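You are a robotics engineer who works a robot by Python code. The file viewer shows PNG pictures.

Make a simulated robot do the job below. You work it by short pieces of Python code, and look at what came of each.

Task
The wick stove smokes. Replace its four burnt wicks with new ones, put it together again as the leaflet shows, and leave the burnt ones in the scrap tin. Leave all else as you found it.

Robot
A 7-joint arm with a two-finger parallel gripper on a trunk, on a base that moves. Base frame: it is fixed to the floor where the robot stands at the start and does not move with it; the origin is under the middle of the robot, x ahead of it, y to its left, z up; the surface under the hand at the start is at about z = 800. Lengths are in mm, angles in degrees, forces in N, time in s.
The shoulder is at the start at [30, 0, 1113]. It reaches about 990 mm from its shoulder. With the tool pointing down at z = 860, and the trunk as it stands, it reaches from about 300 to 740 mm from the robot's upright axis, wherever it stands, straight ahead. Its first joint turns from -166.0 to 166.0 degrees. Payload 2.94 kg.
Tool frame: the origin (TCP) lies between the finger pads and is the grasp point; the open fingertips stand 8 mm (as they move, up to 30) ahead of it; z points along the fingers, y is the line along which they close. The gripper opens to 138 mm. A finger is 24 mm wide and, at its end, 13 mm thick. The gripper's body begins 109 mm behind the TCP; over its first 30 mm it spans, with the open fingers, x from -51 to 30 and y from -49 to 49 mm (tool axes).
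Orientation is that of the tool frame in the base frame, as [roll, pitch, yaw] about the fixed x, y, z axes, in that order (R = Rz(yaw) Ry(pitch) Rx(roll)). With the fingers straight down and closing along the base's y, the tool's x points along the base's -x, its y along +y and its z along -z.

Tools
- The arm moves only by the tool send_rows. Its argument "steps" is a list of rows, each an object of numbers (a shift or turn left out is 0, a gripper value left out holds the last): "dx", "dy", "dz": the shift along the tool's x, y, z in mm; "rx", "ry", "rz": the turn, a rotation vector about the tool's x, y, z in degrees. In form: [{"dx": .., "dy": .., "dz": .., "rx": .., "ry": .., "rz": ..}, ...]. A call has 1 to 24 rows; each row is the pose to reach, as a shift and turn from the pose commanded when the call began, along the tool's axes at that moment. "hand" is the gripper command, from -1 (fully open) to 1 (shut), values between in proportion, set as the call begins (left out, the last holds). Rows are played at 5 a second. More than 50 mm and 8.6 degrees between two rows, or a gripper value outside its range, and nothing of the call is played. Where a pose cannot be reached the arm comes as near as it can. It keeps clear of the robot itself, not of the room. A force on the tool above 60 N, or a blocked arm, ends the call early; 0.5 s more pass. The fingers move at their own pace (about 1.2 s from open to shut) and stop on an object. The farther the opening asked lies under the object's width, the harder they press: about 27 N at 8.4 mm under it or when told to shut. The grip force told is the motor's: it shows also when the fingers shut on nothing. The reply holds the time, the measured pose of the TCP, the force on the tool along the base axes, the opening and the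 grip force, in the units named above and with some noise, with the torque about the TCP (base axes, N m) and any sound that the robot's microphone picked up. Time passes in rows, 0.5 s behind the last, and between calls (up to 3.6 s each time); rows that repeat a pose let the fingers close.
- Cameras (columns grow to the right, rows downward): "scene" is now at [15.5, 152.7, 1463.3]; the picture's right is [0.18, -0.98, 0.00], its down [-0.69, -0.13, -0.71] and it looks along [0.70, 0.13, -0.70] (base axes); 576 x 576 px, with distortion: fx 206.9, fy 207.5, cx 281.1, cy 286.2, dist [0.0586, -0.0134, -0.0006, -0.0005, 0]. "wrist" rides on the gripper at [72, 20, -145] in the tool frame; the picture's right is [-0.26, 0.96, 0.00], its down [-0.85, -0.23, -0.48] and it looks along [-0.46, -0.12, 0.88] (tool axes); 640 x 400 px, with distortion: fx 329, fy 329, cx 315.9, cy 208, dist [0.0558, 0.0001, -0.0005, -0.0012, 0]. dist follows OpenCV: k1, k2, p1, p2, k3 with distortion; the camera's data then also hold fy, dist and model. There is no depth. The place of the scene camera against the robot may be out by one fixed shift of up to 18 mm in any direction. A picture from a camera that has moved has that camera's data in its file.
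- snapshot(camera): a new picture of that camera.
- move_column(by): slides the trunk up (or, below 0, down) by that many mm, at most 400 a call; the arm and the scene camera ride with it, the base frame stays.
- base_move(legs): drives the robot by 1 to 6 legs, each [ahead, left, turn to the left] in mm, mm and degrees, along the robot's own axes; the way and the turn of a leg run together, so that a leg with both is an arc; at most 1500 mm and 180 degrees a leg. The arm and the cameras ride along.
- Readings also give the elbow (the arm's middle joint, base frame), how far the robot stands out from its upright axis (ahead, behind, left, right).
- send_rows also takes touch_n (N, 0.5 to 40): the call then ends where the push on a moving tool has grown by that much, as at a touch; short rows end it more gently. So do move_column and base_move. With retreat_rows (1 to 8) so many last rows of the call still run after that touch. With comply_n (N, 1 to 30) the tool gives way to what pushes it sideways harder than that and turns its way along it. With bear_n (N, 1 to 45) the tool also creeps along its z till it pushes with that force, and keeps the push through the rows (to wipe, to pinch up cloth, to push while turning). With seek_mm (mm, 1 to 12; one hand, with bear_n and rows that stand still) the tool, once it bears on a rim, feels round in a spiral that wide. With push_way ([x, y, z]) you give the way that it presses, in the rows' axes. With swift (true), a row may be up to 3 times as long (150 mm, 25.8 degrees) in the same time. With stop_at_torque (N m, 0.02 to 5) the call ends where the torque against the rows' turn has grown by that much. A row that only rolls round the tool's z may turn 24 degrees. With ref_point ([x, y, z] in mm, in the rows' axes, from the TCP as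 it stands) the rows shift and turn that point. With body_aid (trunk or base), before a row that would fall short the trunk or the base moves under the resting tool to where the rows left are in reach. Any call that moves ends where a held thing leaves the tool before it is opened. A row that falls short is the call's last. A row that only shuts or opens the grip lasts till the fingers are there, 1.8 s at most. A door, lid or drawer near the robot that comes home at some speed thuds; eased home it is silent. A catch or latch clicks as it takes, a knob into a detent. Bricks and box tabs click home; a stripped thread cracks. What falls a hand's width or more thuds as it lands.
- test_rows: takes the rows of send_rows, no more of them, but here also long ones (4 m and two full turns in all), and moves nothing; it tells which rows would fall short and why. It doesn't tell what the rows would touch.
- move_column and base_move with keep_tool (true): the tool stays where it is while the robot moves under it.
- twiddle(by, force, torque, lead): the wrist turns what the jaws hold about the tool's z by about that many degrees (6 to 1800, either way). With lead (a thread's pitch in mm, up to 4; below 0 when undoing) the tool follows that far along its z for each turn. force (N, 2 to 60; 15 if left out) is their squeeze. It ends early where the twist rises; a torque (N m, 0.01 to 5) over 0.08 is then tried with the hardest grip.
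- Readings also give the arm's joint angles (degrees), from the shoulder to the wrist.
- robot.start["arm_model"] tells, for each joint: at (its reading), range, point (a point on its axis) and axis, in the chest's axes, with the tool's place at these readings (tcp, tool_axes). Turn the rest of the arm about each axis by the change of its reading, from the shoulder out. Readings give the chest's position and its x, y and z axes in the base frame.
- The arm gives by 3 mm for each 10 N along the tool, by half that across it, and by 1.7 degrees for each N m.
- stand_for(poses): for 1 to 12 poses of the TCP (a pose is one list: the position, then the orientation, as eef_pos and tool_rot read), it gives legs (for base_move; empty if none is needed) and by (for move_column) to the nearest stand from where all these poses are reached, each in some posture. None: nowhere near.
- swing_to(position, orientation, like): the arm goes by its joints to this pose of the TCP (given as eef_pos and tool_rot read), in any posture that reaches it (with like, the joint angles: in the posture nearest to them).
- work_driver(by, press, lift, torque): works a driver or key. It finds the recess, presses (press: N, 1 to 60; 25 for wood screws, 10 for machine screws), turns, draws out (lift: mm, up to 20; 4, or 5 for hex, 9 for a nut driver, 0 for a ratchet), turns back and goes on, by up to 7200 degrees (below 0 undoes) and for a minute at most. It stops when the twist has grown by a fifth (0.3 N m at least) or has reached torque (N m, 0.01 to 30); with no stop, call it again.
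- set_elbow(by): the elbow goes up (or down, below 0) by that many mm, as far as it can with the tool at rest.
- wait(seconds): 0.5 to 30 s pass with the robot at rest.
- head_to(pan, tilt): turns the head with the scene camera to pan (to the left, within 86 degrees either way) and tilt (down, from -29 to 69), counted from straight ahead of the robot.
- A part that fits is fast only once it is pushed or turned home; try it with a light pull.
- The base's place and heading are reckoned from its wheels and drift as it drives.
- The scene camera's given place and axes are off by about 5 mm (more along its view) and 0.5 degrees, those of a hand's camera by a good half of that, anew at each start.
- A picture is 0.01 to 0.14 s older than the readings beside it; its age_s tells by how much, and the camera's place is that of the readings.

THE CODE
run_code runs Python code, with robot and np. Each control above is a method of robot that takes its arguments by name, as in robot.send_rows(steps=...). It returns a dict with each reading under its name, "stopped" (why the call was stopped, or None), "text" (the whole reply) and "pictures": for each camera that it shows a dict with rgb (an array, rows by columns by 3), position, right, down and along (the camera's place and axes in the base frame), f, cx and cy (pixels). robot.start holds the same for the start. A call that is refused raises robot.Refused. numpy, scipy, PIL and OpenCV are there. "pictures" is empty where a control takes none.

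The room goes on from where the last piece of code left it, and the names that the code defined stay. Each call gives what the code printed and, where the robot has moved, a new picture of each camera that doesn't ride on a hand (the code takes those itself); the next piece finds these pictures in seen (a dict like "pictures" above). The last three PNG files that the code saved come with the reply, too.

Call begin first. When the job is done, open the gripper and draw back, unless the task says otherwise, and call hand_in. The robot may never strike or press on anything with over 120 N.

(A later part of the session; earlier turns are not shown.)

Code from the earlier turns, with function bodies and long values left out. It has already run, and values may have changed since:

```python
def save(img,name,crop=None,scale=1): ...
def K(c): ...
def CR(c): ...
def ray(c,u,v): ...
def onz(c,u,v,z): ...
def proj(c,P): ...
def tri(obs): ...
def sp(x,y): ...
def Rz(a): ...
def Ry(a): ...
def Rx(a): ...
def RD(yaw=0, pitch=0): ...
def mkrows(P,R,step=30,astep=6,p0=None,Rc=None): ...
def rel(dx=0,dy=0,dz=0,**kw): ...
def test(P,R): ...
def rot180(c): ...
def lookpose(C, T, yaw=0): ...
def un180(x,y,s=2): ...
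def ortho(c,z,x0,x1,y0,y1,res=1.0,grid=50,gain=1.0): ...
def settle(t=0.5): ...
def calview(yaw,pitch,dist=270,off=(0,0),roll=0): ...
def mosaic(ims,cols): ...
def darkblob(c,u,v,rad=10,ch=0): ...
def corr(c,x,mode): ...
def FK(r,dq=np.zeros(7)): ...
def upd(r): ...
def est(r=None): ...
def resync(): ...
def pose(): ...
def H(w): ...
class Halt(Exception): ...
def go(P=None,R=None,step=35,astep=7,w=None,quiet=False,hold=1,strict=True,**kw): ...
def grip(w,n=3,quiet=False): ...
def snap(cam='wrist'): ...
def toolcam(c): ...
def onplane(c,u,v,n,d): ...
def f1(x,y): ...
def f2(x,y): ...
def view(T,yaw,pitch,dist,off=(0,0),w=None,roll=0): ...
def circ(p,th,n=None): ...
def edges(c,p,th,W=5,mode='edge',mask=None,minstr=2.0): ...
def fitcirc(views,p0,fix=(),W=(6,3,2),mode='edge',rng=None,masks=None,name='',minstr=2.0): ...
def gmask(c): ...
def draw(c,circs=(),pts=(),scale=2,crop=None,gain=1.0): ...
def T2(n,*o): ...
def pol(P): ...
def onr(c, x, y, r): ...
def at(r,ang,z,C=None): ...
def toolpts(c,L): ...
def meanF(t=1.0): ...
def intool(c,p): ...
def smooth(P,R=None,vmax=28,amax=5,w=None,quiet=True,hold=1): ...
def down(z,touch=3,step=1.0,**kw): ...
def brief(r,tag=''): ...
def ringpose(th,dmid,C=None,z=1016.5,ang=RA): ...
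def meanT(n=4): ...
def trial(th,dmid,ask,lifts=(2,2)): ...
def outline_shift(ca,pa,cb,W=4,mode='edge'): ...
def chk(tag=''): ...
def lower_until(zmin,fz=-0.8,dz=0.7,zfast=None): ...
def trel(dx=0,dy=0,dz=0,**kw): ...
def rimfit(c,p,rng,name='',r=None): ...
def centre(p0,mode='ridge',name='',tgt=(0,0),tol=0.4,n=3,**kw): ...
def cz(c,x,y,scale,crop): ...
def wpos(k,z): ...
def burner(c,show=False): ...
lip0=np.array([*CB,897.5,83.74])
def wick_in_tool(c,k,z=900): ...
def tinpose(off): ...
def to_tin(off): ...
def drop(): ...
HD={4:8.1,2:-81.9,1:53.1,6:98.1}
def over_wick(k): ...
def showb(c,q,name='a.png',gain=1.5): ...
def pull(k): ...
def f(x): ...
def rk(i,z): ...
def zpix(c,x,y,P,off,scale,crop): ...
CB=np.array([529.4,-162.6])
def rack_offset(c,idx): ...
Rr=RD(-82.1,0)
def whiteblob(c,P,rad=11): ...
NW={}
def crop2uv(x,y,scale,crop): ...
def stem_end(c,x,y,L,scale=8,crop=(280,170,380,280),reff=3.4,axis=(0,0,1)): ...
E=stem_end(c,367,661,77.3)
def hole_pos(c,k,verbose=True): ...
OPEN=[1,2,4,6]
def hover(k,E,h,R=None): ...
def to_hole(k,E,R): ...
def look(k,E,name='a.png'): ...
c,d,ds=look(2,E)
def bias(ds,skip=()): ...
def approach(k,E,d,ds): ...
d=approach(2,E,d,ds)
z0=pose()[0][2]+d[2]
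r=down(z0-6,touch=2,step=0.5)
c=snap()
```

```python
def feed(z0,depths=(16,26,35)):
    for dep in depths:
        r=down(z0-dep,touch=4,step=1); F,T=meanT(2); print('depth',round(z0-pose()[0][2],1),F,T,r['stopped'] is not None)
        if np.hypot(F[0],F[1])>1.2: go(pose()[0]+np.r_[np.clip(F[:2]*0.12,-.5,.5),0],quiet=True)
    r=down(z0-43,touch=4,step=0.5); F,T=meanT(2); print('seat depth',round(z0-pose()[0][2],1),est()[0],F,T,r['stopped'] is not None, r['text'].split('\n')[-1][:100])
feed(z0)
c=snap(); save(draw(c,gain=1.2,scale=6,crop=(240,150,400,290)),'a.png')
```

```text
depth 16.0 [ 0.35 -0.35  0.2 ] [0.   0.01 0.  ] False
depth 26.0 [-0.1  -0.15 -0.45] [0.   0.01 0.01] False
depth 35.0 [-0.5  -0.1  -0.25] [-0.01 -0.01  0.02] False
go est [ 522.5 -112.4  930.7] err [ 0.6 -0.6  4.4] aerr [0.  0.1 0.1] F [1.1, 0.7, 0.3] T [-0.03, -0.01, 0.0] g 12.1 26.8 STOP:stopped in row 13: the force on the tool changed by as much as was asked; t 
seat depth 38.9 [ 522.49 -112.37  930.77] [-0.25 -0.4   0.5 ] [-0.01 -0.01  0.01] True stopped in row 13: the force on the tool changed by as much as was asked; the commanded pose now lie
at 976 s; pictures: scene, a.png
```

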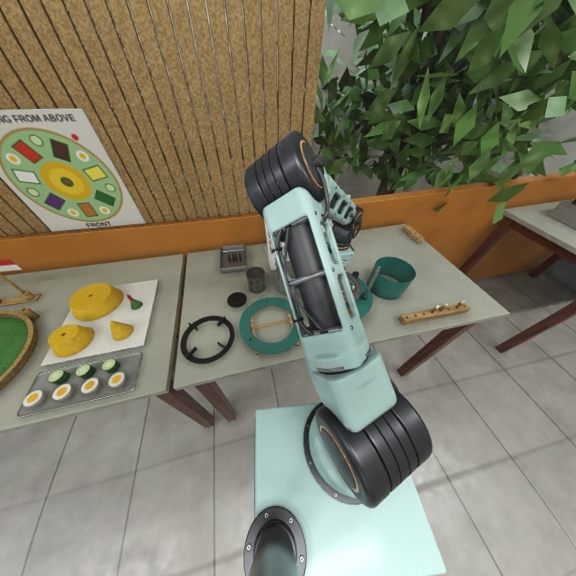

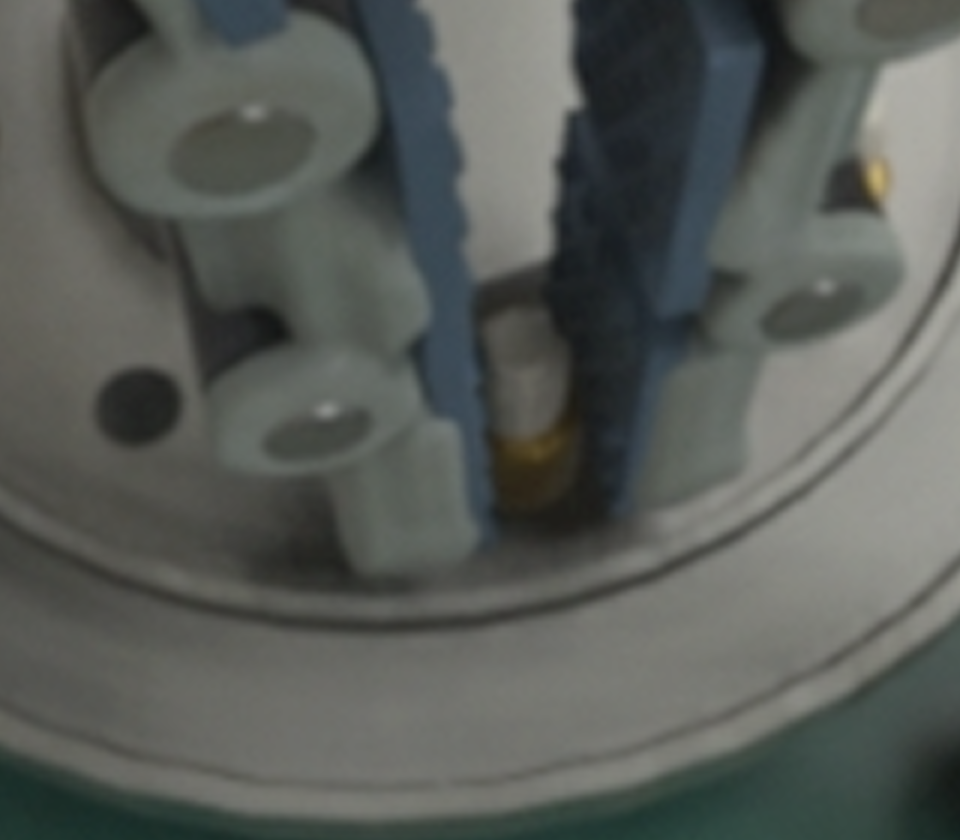

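```python
def release(k):
    grip(18,4,quiet=True); rel(dz=35,step=5,quiet=True); OPEN.remove(k)
    c=snap(); q=fitcirc([c],lip0,fix=(3,),name='lip',W=(4,2),mode='ridge')
    return draw(c,[],[at(49.95,7.96+45*j,z+q[2]-897.9,q[:2]) for j in range(8) for z in (893.4,908,919.5)],gain=1.2,scale=5,crop=(220,140,420,310))
save(release(2),'a.png')
def fetch(i,R,zg=884.5):
    P=pose()[0]; smooth([P[0],P[1],1085],vmax=28)
    G=rk(i,zg-25)+[-0.8,0.3,0]-R[:,2]*25   # collar point 25 mm ahead of the TCP
    smooth([min(G[0],420),max(G[1],-480),1085],R,vmax=30,amax=6,w=20)
    smooth(G+[0,0,70],vmax=24); smooth(G+[0,0,34],vmax=12,hold=2)
    for j in range(3):
        c=snap(); b=whiteblob(c,rk(i,869)); P=onz(c,b[0],b[1],869)-(c['tp']+c['tR'][:,2]*25); P=P+c['tR']@np.array([-0.3,0.5,0]); print('wick - grip point',P,b)
        dz=zg-25-(c['tp']+c['tR'][:,2]*25)[2]
        if j==0:
            go(pose()[0]+[P[0],P[1],0],quiet=True); r=down(pose()[0][2]+dz,touch=2.5,step=3); assert not r['stopped']
        elif j==1 and (np.hypot(*P[:2])>0.5 or abs(dz)>0.8): go(pose()[0]+[P[0]*.8,P[1]*.8,dz*0.7],quiet=True,hold=2)
        else: break
    p_,R_=est(); Lv=p_[2]-807.7; top=rk(i,0)-np.r_[p_[:2],0]
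    r=grip(0,5); assert 11<r['grip_width']<13.5
    r=rel(dz=28,step=2,touch_n=5); assert not r['stopped']
    r=rel(dz=40,step=12,hold=2,quiet=True)
    return snap(),Lv
c,L=fetch(4,Rr); print(L)
save(draw(c,[],toolpts(c,[[0,0,z] for z in (10,21.5,36.3,L)]),gain=1.0,scale=8,crop=(280,170,380,280)),'b.png')
```

```text
lip [ 529.71 -162.46  897.72   83.74] n 102 inl 93 med 0.25
wick - grip point [ -1.9    0.7  -25.89] [308.61 162.88 147.  ]
wick - grip point [ 0.68 -1.08  8.82] [312.43 188.87 180.  ]
wick - grip point [-0.07  0.79  9.86] [310.53 186.72 196.  ]
grip est [ 420.6 -512.8  883.9] err [2.3 0.3 1.3] aerr [-0.3  0.1  0.3] F [-0.1, 0.0, 1.3] T [-0.05, 0.05, 0.03] g 12.0 26.4  mean force: [0.03, 0.02, -0.01]
go est [ 420.8 -512.7  912.5] err [2.5 0.4 1.9] aerr [-0.3  0.1  0.3] F [0.1, -0.1, -0.9] T [0.0, 0.03, -0.04] g 12.0 26.7  
76.28204713736704
at 999 s; pictures: scene, a.png, b.png
```

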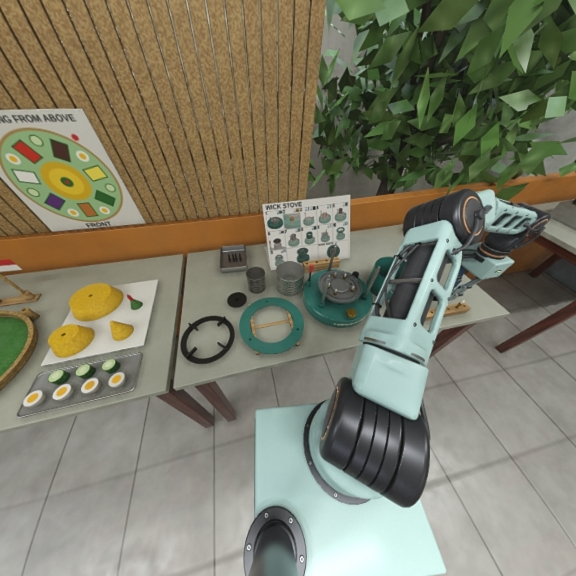

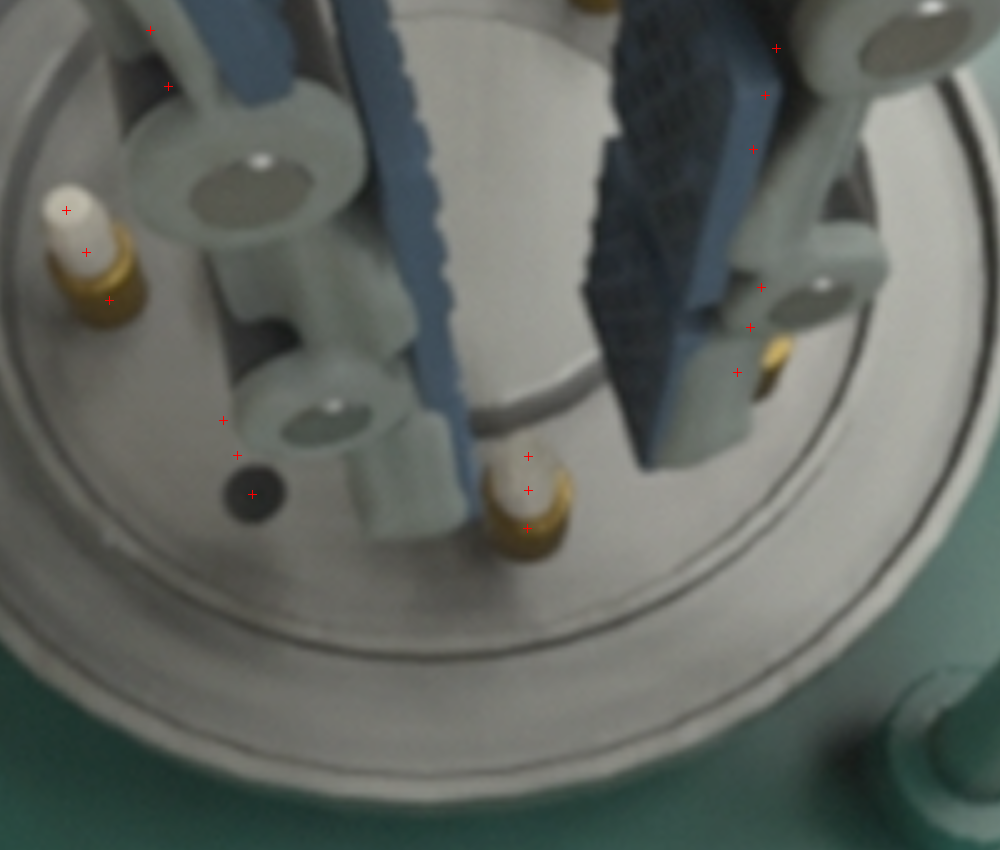

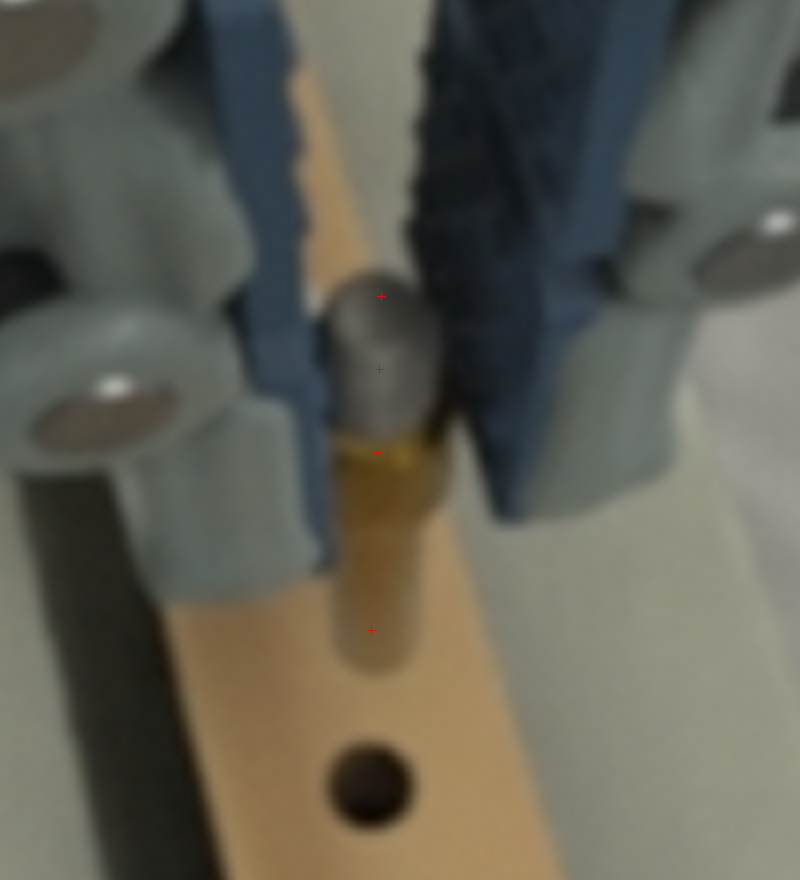

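```python
E=stem_end(c,376,676,L); print(E)
def start(k,E,R,extra=np.zeros(3)):
    to_hole(k,E,R)
    c,d,ds=look(k,E,'a.png')
    d=approach(k,E,d,ds)
    z0=pose()[0][2]+d[2]; print('plate at cmd z',z0)
    r=down(z0-6,touch=2,step=0.5); print(meanT(2), 'depth',z0-pose()[0][2])
    c=snap(); save(draw(c,gain=1.2,scale=8,crop=(270,190,390,300)),'b.png')
    return z0,r
z0,r=start(1,E,RD(HD[1],0))
```

```text
[ 0.83 -0.29 76.28]
lip [ 529.62 -162.79  897.88   83.74] n 72 inl 59 med 0.28
holes-model {1: ([-0.06, 0.19], np.float64(0.98)), 6: ([-0.22, 0.44], np.float64(1.25))}
hole - end [ -0.15   0.86 -28.31]
lip [ 530.83 -163.02  897.48   83.74] n 63 inl 50 med 0.3
holes-model {1: ([-1.39, -0.74], np.float64(0.67)), 6: ([-0.67, -0.07], np.float64(1.29))}
hole - end [-0.51  0.01 -4.42]
   corrected [-0.57  0.2  -4.42]
lip [ 529.66 -162.93  897.56   83.74] n 65 inl 49 med 0.27
holes-model {1: ([-0.95, -0.92], np.float64(0.59)), 6: ([-0.15, 0.58], np.float64(1.26))}
hole - end [-0.13 -0.48 -3.41]
   corrected [-0.19 -0.29 -3.41]
lip [ 529.79 -162.86  897.39   83.74] n 64 inl 50 med 0.28
holes-model {1: ([-0.98, -0.98], np.float64(0.59)), 6: ([-0.26, 0.5], np.float64(1.25))}
hole - end [-0.01 -0.41 -3.55]
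   corrected [-0.07 -0.22 -3.55]
plate at cmd z 969.8259988724915
(array([-0.25, -0.05, -0.3 ]), array([ 0.02, -0.02,  0.01])) depth 6.0
at 1020 s; pictures: scene, a.png, b.png
```

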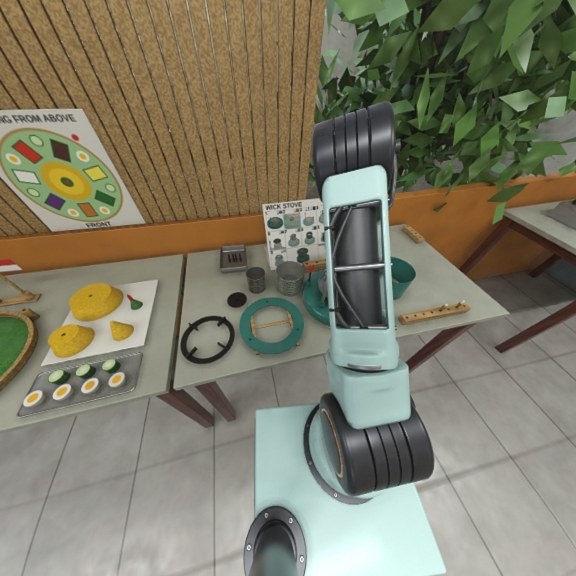

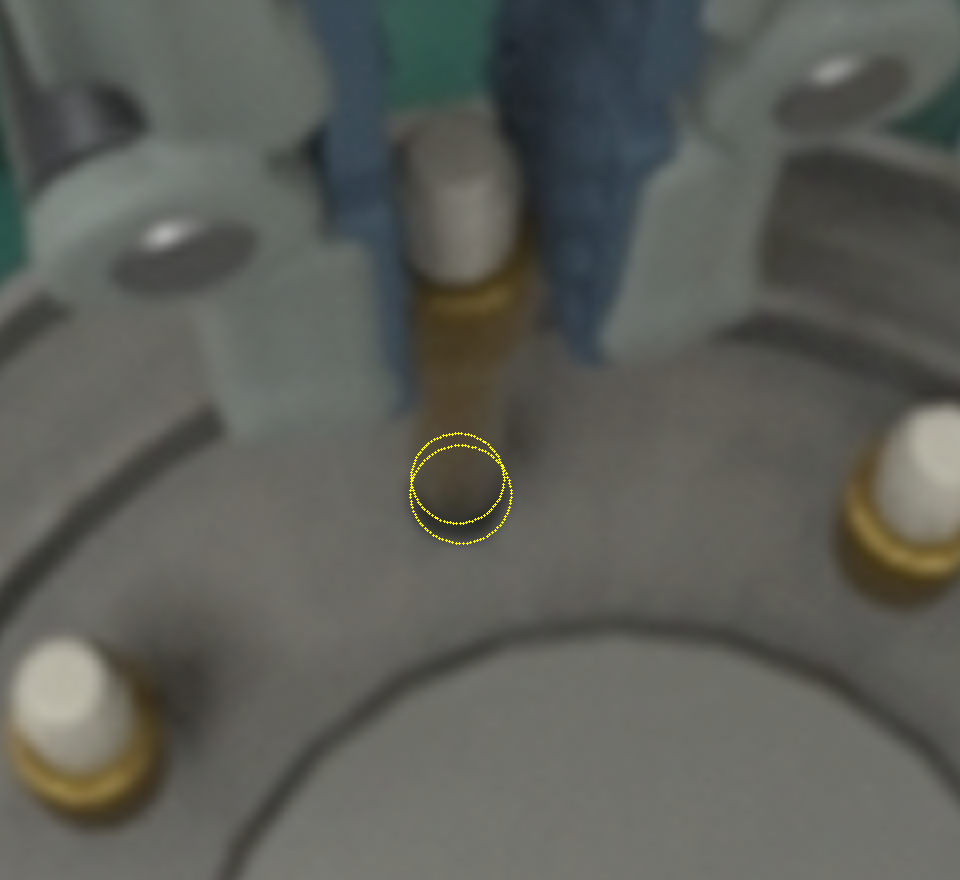

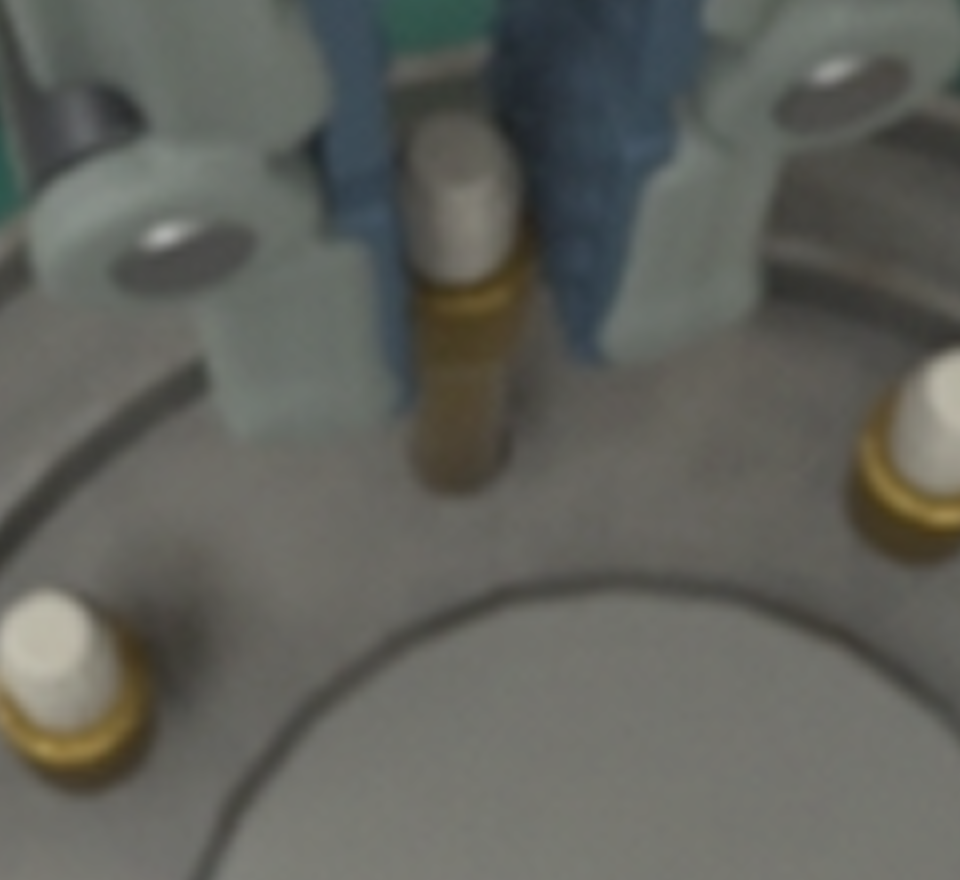

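```python
feed(z0)
assert abs(est()[0][2]-(L+853.3))<1.8
save(release(1),'a.png')
c,L=fetch(5,Rr); print(L)
save(draw(c,[],toolpts(c,[[0,0,z] for z in (10,21.5,36.3,L)]),gain=1.0,scale=8,crop=(280,170,380,280)),'b.png')
```

```text
depth 16.0 [ 0.25 -1.25 -0.05] [-0.08 -0.02 -0.02] False
depth 26.0 [-0.4  -0.25  0.  ] [-0.01  0.02  0.01] False
depth 35.0 [ 0.05  0.2  -0.3 ] [ 0.01 -0.01 -0.01] False
go est [ 559.7 -122.7  930.8] err [ 0.8 -1.6  4. ] aerr [-0.1  0.1  0. ] F [0.4, -0.1, 0.5] T [-0.04, -0.01, 0.0] g 12.0 26.8 STOP:stopped in row 14: the force on the tool changed by as much as was asked; t 
seat depth 39.3 [ 559.78 -122.65  930.81] [ 0.25 -1.1  -0.1 ] [ 0.02 -0.01 -0.01] True stopped in row 14: the force on the tool changed by as much as was asked; the commanded pose now lie
lip [ 529.45 -162.29  898.45   83.74] n 67 inl 59 med 0.31
wick - grip point [ -0.8    1.41 -27.17] [310.28 160.91 148.  ]
wick - grip point [-0.29  0.26 10.12] [310.2  187.85 190.  ]
grip est [ 425.9 -548.3  883.5] err [ 2.2 -1.1  1.6] aerr [-0.2  0.2  0.1] F [0.3, -0.4, 0.0] T [0.03, 0.01, 0.04] g 12.3 27.1  mean force: [0.01, 0.06, 0.15]
go est [ 425.8 -549.1  912.5] err [ 2.1 -1.9  2.6] aerr [-0.2  0.2  0.1] F [-0.1, 0.7, 0.6] T [0.01, 0.01, 0.02] g 12.3 26.8  
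75.75126346023785
at 1061 s; pictures: scene, a.png, b.png
```

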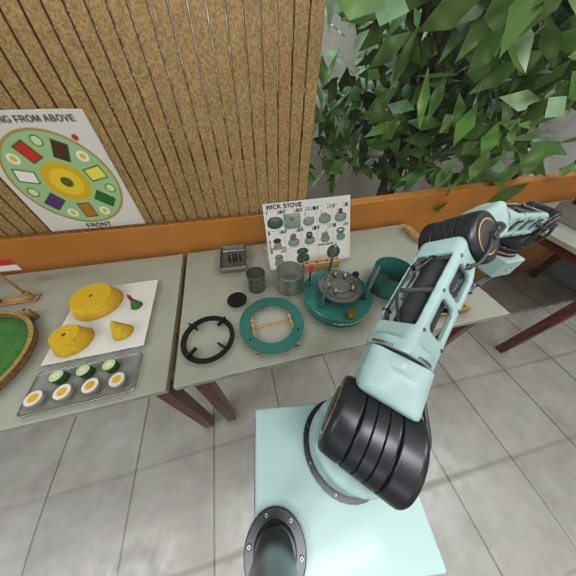

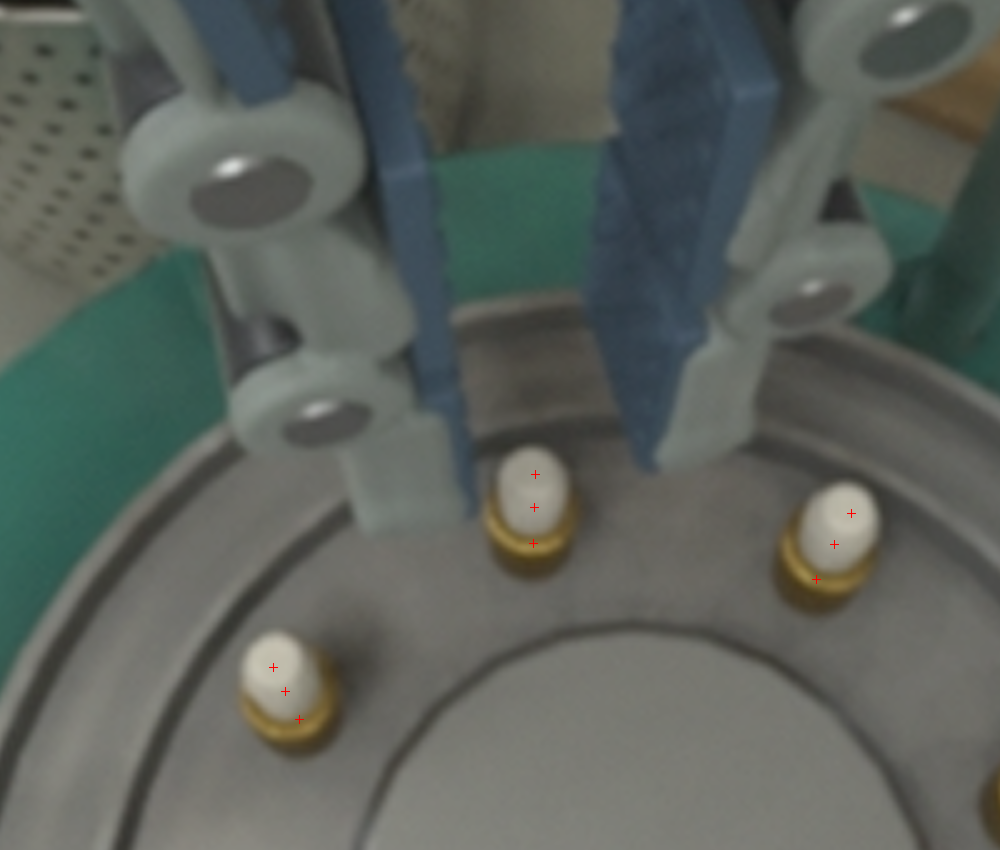

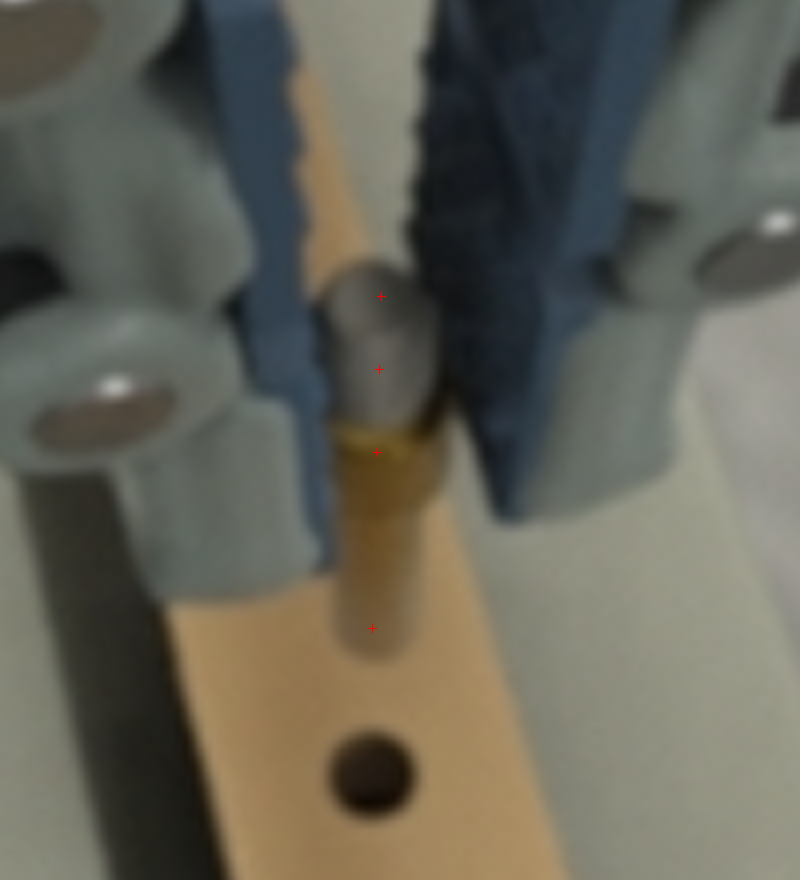

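```python
E=stem_end(c,377,662,L); print(E)
smooth([410,-470,1060],vmax=24)
z0,r=start(4,E,RD(HD[4],0))
```

```text
[-0.17 -0.66 75.75]
lip [ 529.82 -161.99  897.43   83.74] n 102 inl 99 med 0.22
holes-model {6: ([1.32, 7.06], np.float64(2.66))}
hole - end [ -0.27   0.9  -29.89]
lip [ 530.05 -161.87  897.63   83.74] n 103 inl 92 med 0.28
holes-model {6: ([4.33, 4.5], np.float64(2.62))}
hole - end [ 0.4   0.81 -4.17]
   corrected [ 0.4   0.81 -4.17]
lip [ 530.09 -161.9   896.79   83.74] n 104 inl 96 med 0.24
holes-model {6: ([4.69, 4.83], np.float64(2.45))}
hole - end [ 0.43 -0.25 -4.33]
   corrected [ 0.43 -0.25 -4.33]
lip [ 530.03 -161.9   896.82   83.74] n 103 inl 94 med 0.23
holes-model {6: ([4.76, 4.84], np.float64(2.43))}
hole - end [ 0.37 -0.23 -4.33]
   corrected [ 0.37 -0.23 -4.33]
lip [ 529.51 -161.73  897.09   83.74] n 102 inl 93 med 0.23
holes-model {6: ([4.87, 4.89], np.float64(2.35))}
hole - end [-0.71 -0.03 -4.14]
   corrected [-0.71 -0.03 -4.14]
plate at cmd z 967.1154862152886
(array([-0.5,  0.2, -0.1]), array([ 0.  , -0.01,  0.03])) depth 6.0
at 1083 s; pictures: scene, a.png, b.png
```

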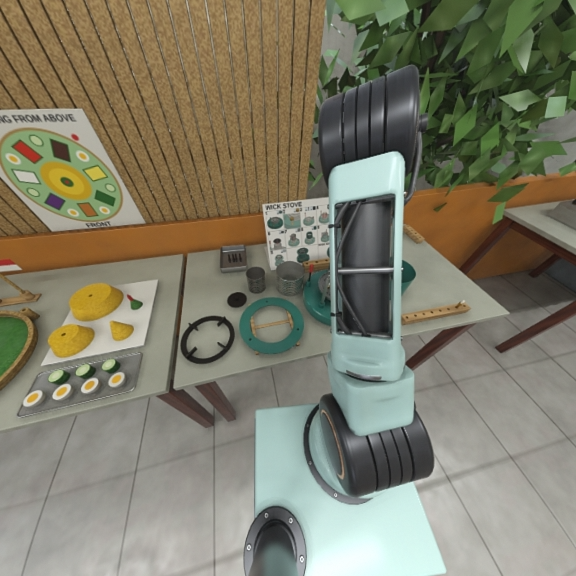

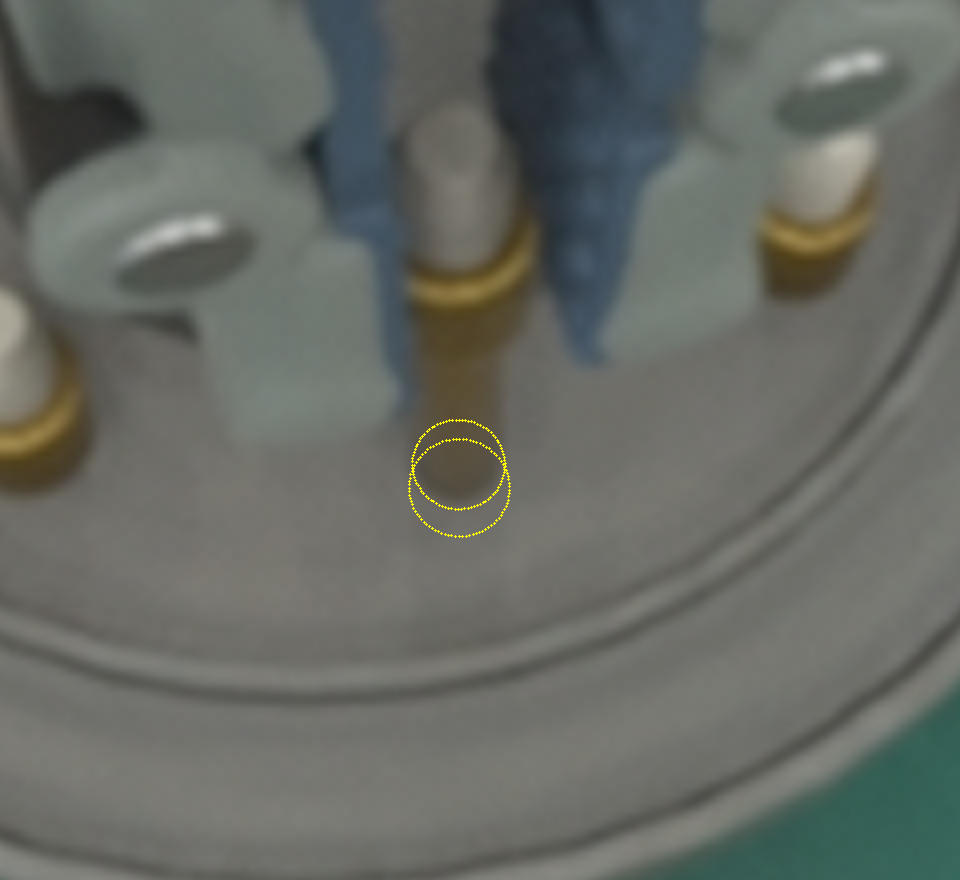

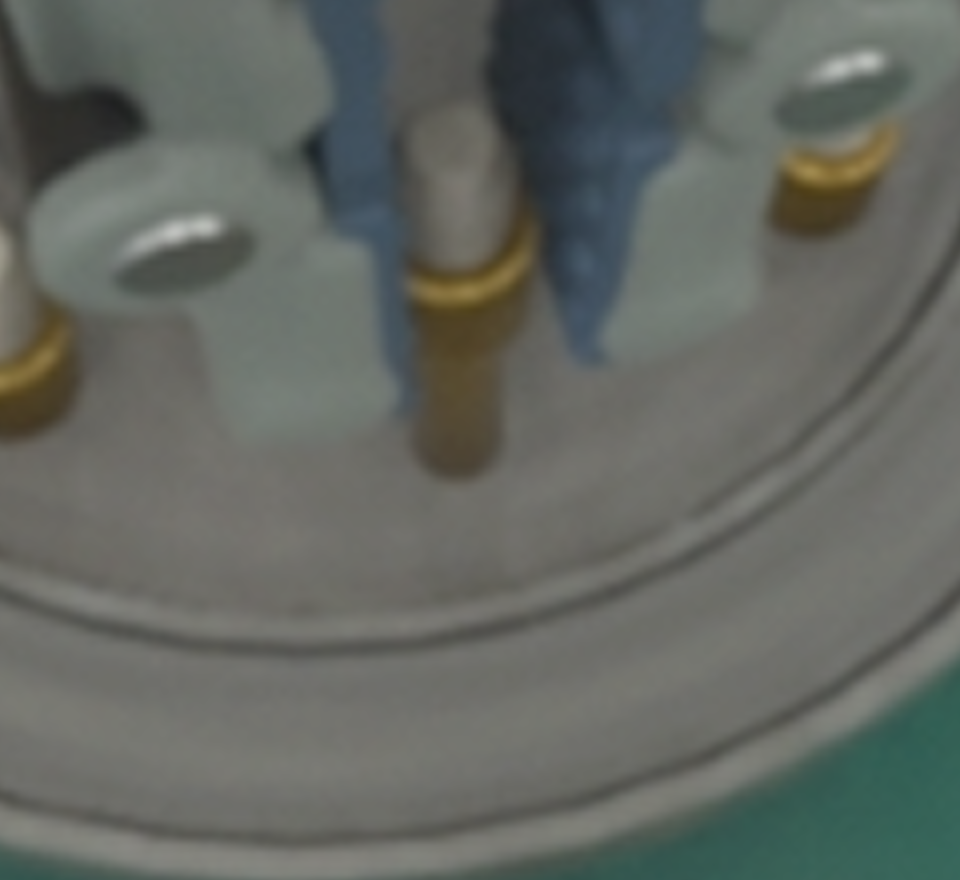

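```python
feed(z0)
assert abs(est()[0][2]-(L+853.3))<2
save(release(4),'a.png')
smooth([*pose()[0][:2],1085],vmax=28)
smooth([410,-470,1060],RD(-55,9),vmax=30,amax=6,w=20)
for pit in (7,9,12):
    R=RD(-55,pit); G=rk(7,859.5)-R[:,2]*25; print(pit); test(G,R); test(G+[0,0,70],R)
```

```text
depth 16.0 [-0.55  0.15 -0.3 ] [ 0.01  0.01 -0.01] False
depth 26.0 [ 0.8  -3.25  0.2 ] [-0.12 -0.01  0.  ] False
depth 35.0 [ 0.45 -2.55 -0.05] [-0.11 -0.02  0.  ] False
go est [ 480.3 -168.5  931.3] err [ 0.3 -0.   7.1] aerr [-0.3 -0.   0.2] F [-0.2, 0.8, 1.2] T [-0.02, 0.01, 0.01] g 12.3 26.7 STOP:stopped in row 8: the force on the tool changed by as much as was asked; th 
seat depth 36.2 [ 480.28 -168.45  931.25] [-0.65  0.2  -0.5 ] [ 0.01 -0.01  0.  ] True stopped in row 8: the force on the tool changed by as much as was asked; the commanded pose now lies
Traceback (most recent call last):
  File "code86", line 3, in <module>
    assert abs(est()[0][2]-(L+853.3))<2
           ^^^^^^^^^^^^^^^^^^^^^^^^^^^^
AssertionError
at 1097 s; pictures: scene
```

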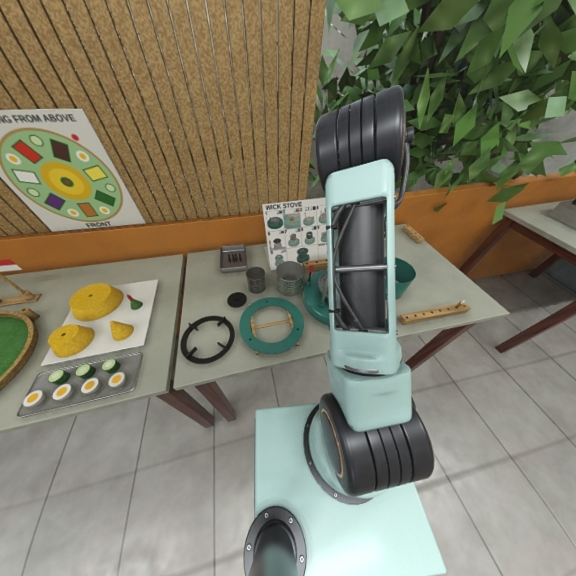

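```python
r=down(pose()[0][2]-5,touch=4,step=0.4); print(meanT(3),est()[0],L+853.3)
c=snap(); q=fitcirc([c],lip0,fix=(3,),name='lip',W=(4,2),mode='ridge'); print(c['tp'][2]-q[2]+897.7)
save(draw(c,gain=1.2,scale=8,crop=(270,170,390,280)),'a.png')
```

```text
go est [ 480.4 -167.9  931.1] err [0.4 0.5 5.2] aerr [-0.3 -0.   0.2] F [1.0, -0.4, -0.1] T [0.04, 0.03, 0.0] g 12.3 27.2 STOP:stopped in row 7: the force on the tool changed by as much as was asked; th 
(array([-0.13, -0.07,  0.2 ]), array([ 0.02,  0.01, -0.  ])) [ 480.37 -167.97  931.11] 929.0512634602378
lip [ 530.96 -162.36  897.15   83.74] n 99 inl 90 med 0.24
931.708239932182
at 1100 s; pictures: scene, a.png
```

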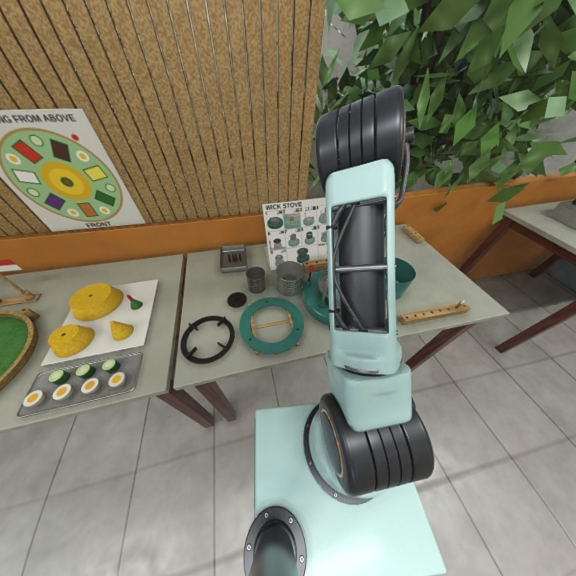

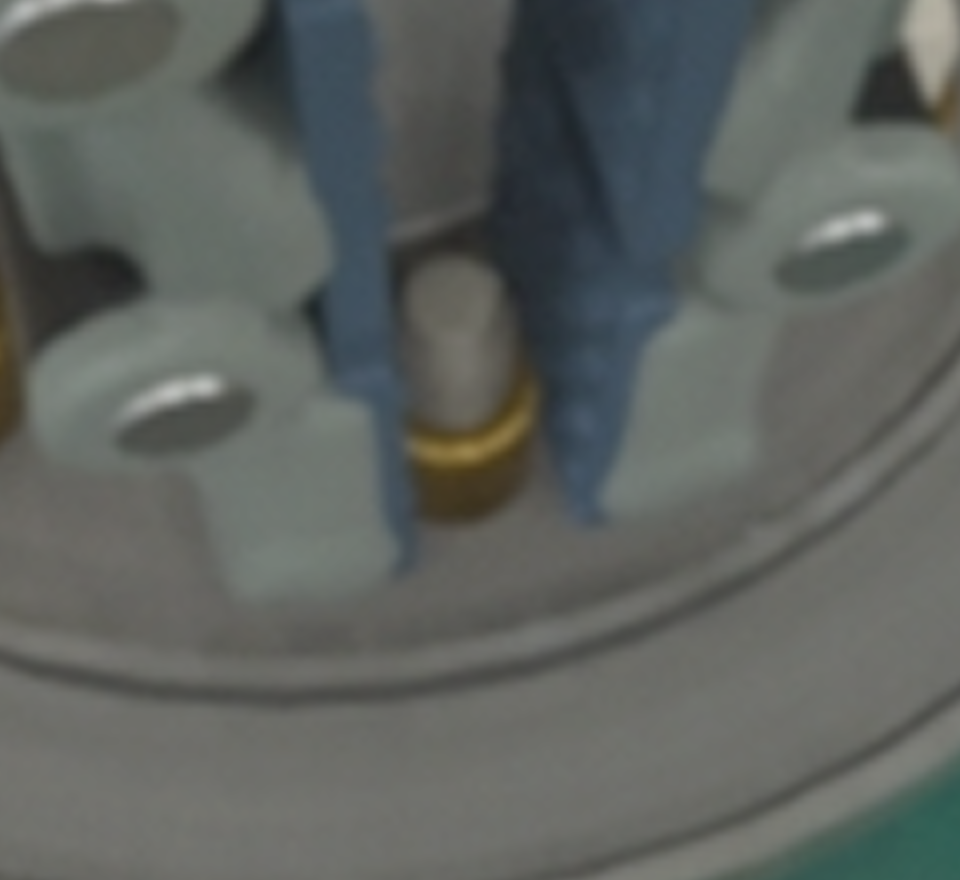

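```python
save(release(4),'a.png')
smooth([*pose()[0][:2],1085],vmax=28)
smooth([410,-470,1060],RD(-55,9),vmax=30,amax=6,w=20)
for pit in (7,9,12):
    R=RD(-55,pit); G=rk(7,859.5)-R[:,2]*25; print(pit); test(G,R); test(G+[0,0,70],R)
```

```text
lip [ 530.01 -162.66  897.47   83.74] n 102 inl 88 med 0.27
7
every row is in reach
every row is in reach
9
every row is in reach
every row is in reach
12
every row is in reach
every row is in reach
at 1109 s; pictures: scene, a.png
```

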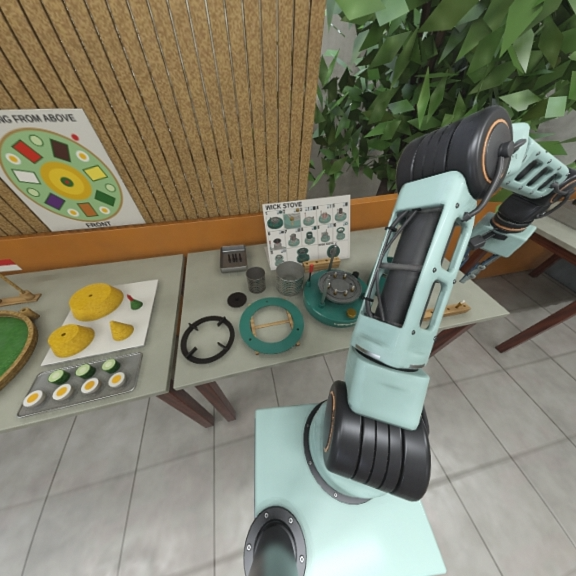

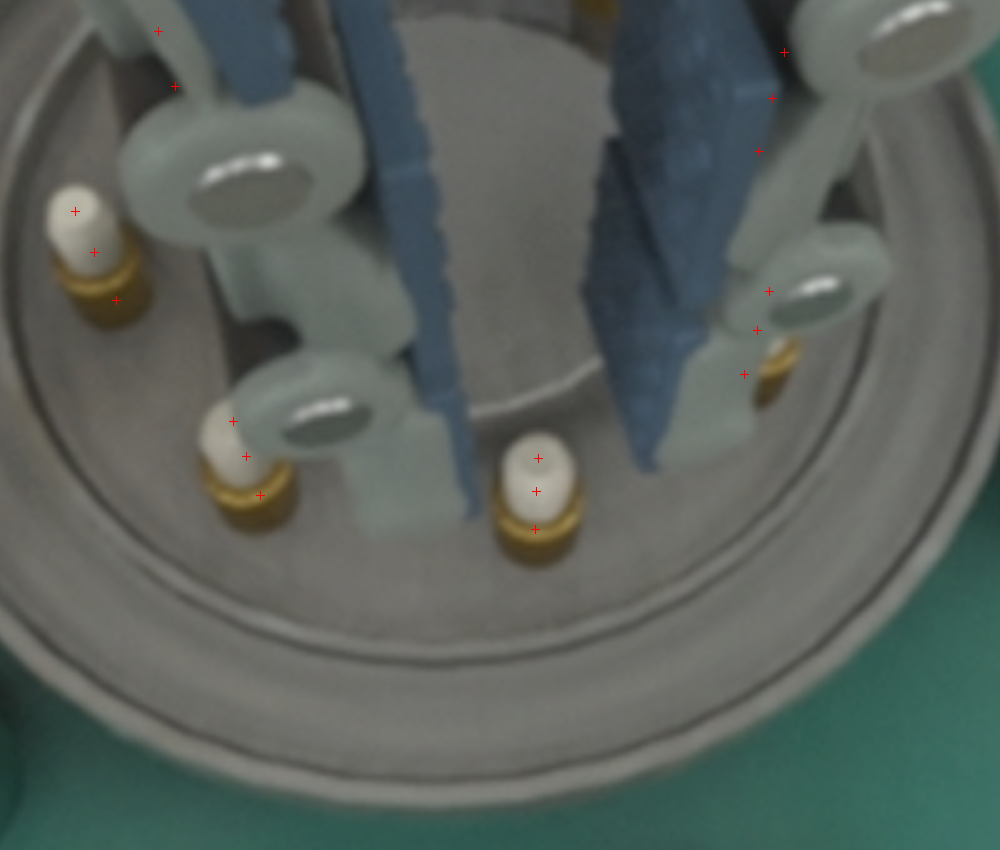

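```python
R7=RD(-55,9)
c,L=fetch(7,R7); print(L)
ax=c['tR'].T@np.array([0,0,-1.]); print(ax)
g=np.array([0,0,25.]); 
save(draw(c,[],toolpts(c,[g+ax*z for z in (-14.5,-3,11.8,51.8)]),gain=1.0,scale=8,crop=(280,170,380,280)),'b.png')
```

```text
wick - grip point [ -1.66   1.1  -26.24] [308.13 155.32 183.  ]
wick - grip point [0.44 0.01 9.38] [312.34 190.12 210.  ]
grip est [ 433.1 -616.   883.9] err [ 2.5 -0.5  1.5] aerr [-0.1  0.2  0.5] F [0.4, -0.9, -0.5] T [0.01, 0.02, -0.01] g 11.8 27.0  mean force: [-0.01, -0.01, -0.03]
go est [ 432.8 -616.8  912. ] err [ 2.2 -1.3  1.5] aerr [-0.1  0.2  0.4] F [-1.0, -0.5, -0.2] T [0.0, -0.01, -0.02] g 11.8 27.1  
76.23326736007812
[0.16 0.   0.99]
at 1125 s; pictures: scene, b.png
```

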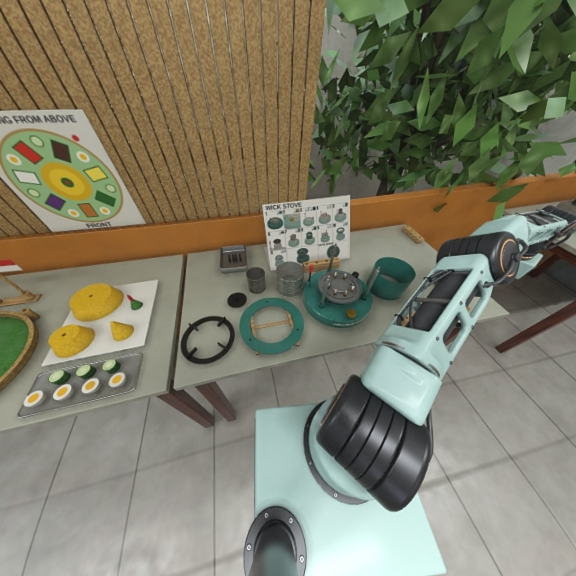

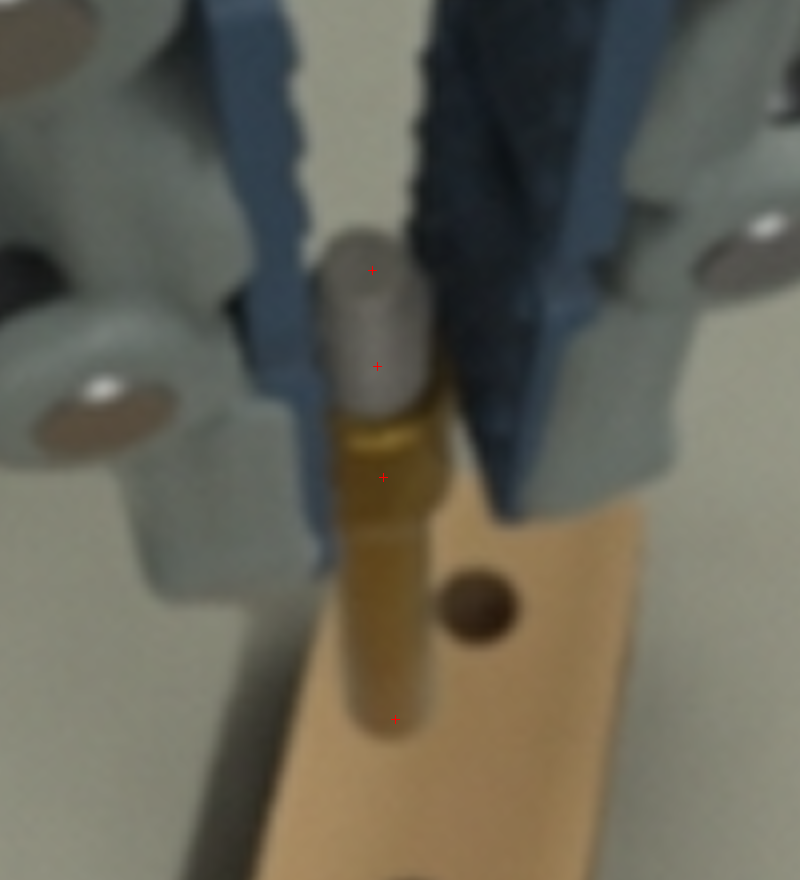

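```python
L=77.0
E=stem_end(c,389,743,L,axis=ax,reff=3.2); print(E,g+ax*52.5)
smooth([410,-470,1060],vmax=24)
z0,r=start(6,E,RD(-81.9,9))
```

```text
[ 6.85  0.55 76.87] [ 8.23  0.22 76.85]
lip [ 530.18 -162.81  898.29   83.74] n 63 inl 54 med 0.27
holes-model {6: ([-0.28, 0.24], np.float64(0.97))}
hole - end [  0.23  -0.89 -28.74]
lip [ 530.25 -163.88  896.94   83.74] n 61 inl 51 med 0.23
holes-model {6: ([-0.37, -2.25], np.float64(1.7))}
hole - end [ 0.49 -0.08 -5.03]
   corrected [ 0.21  0.16 -5.03]
plate at cmd z 968.6249880317081
(array([-0.15, -0.15, -0.25]), array([ 0.01, -0.01,  0.01])) depth 6.0
at 1143 s; pictures: scene, a.png, b.png
```

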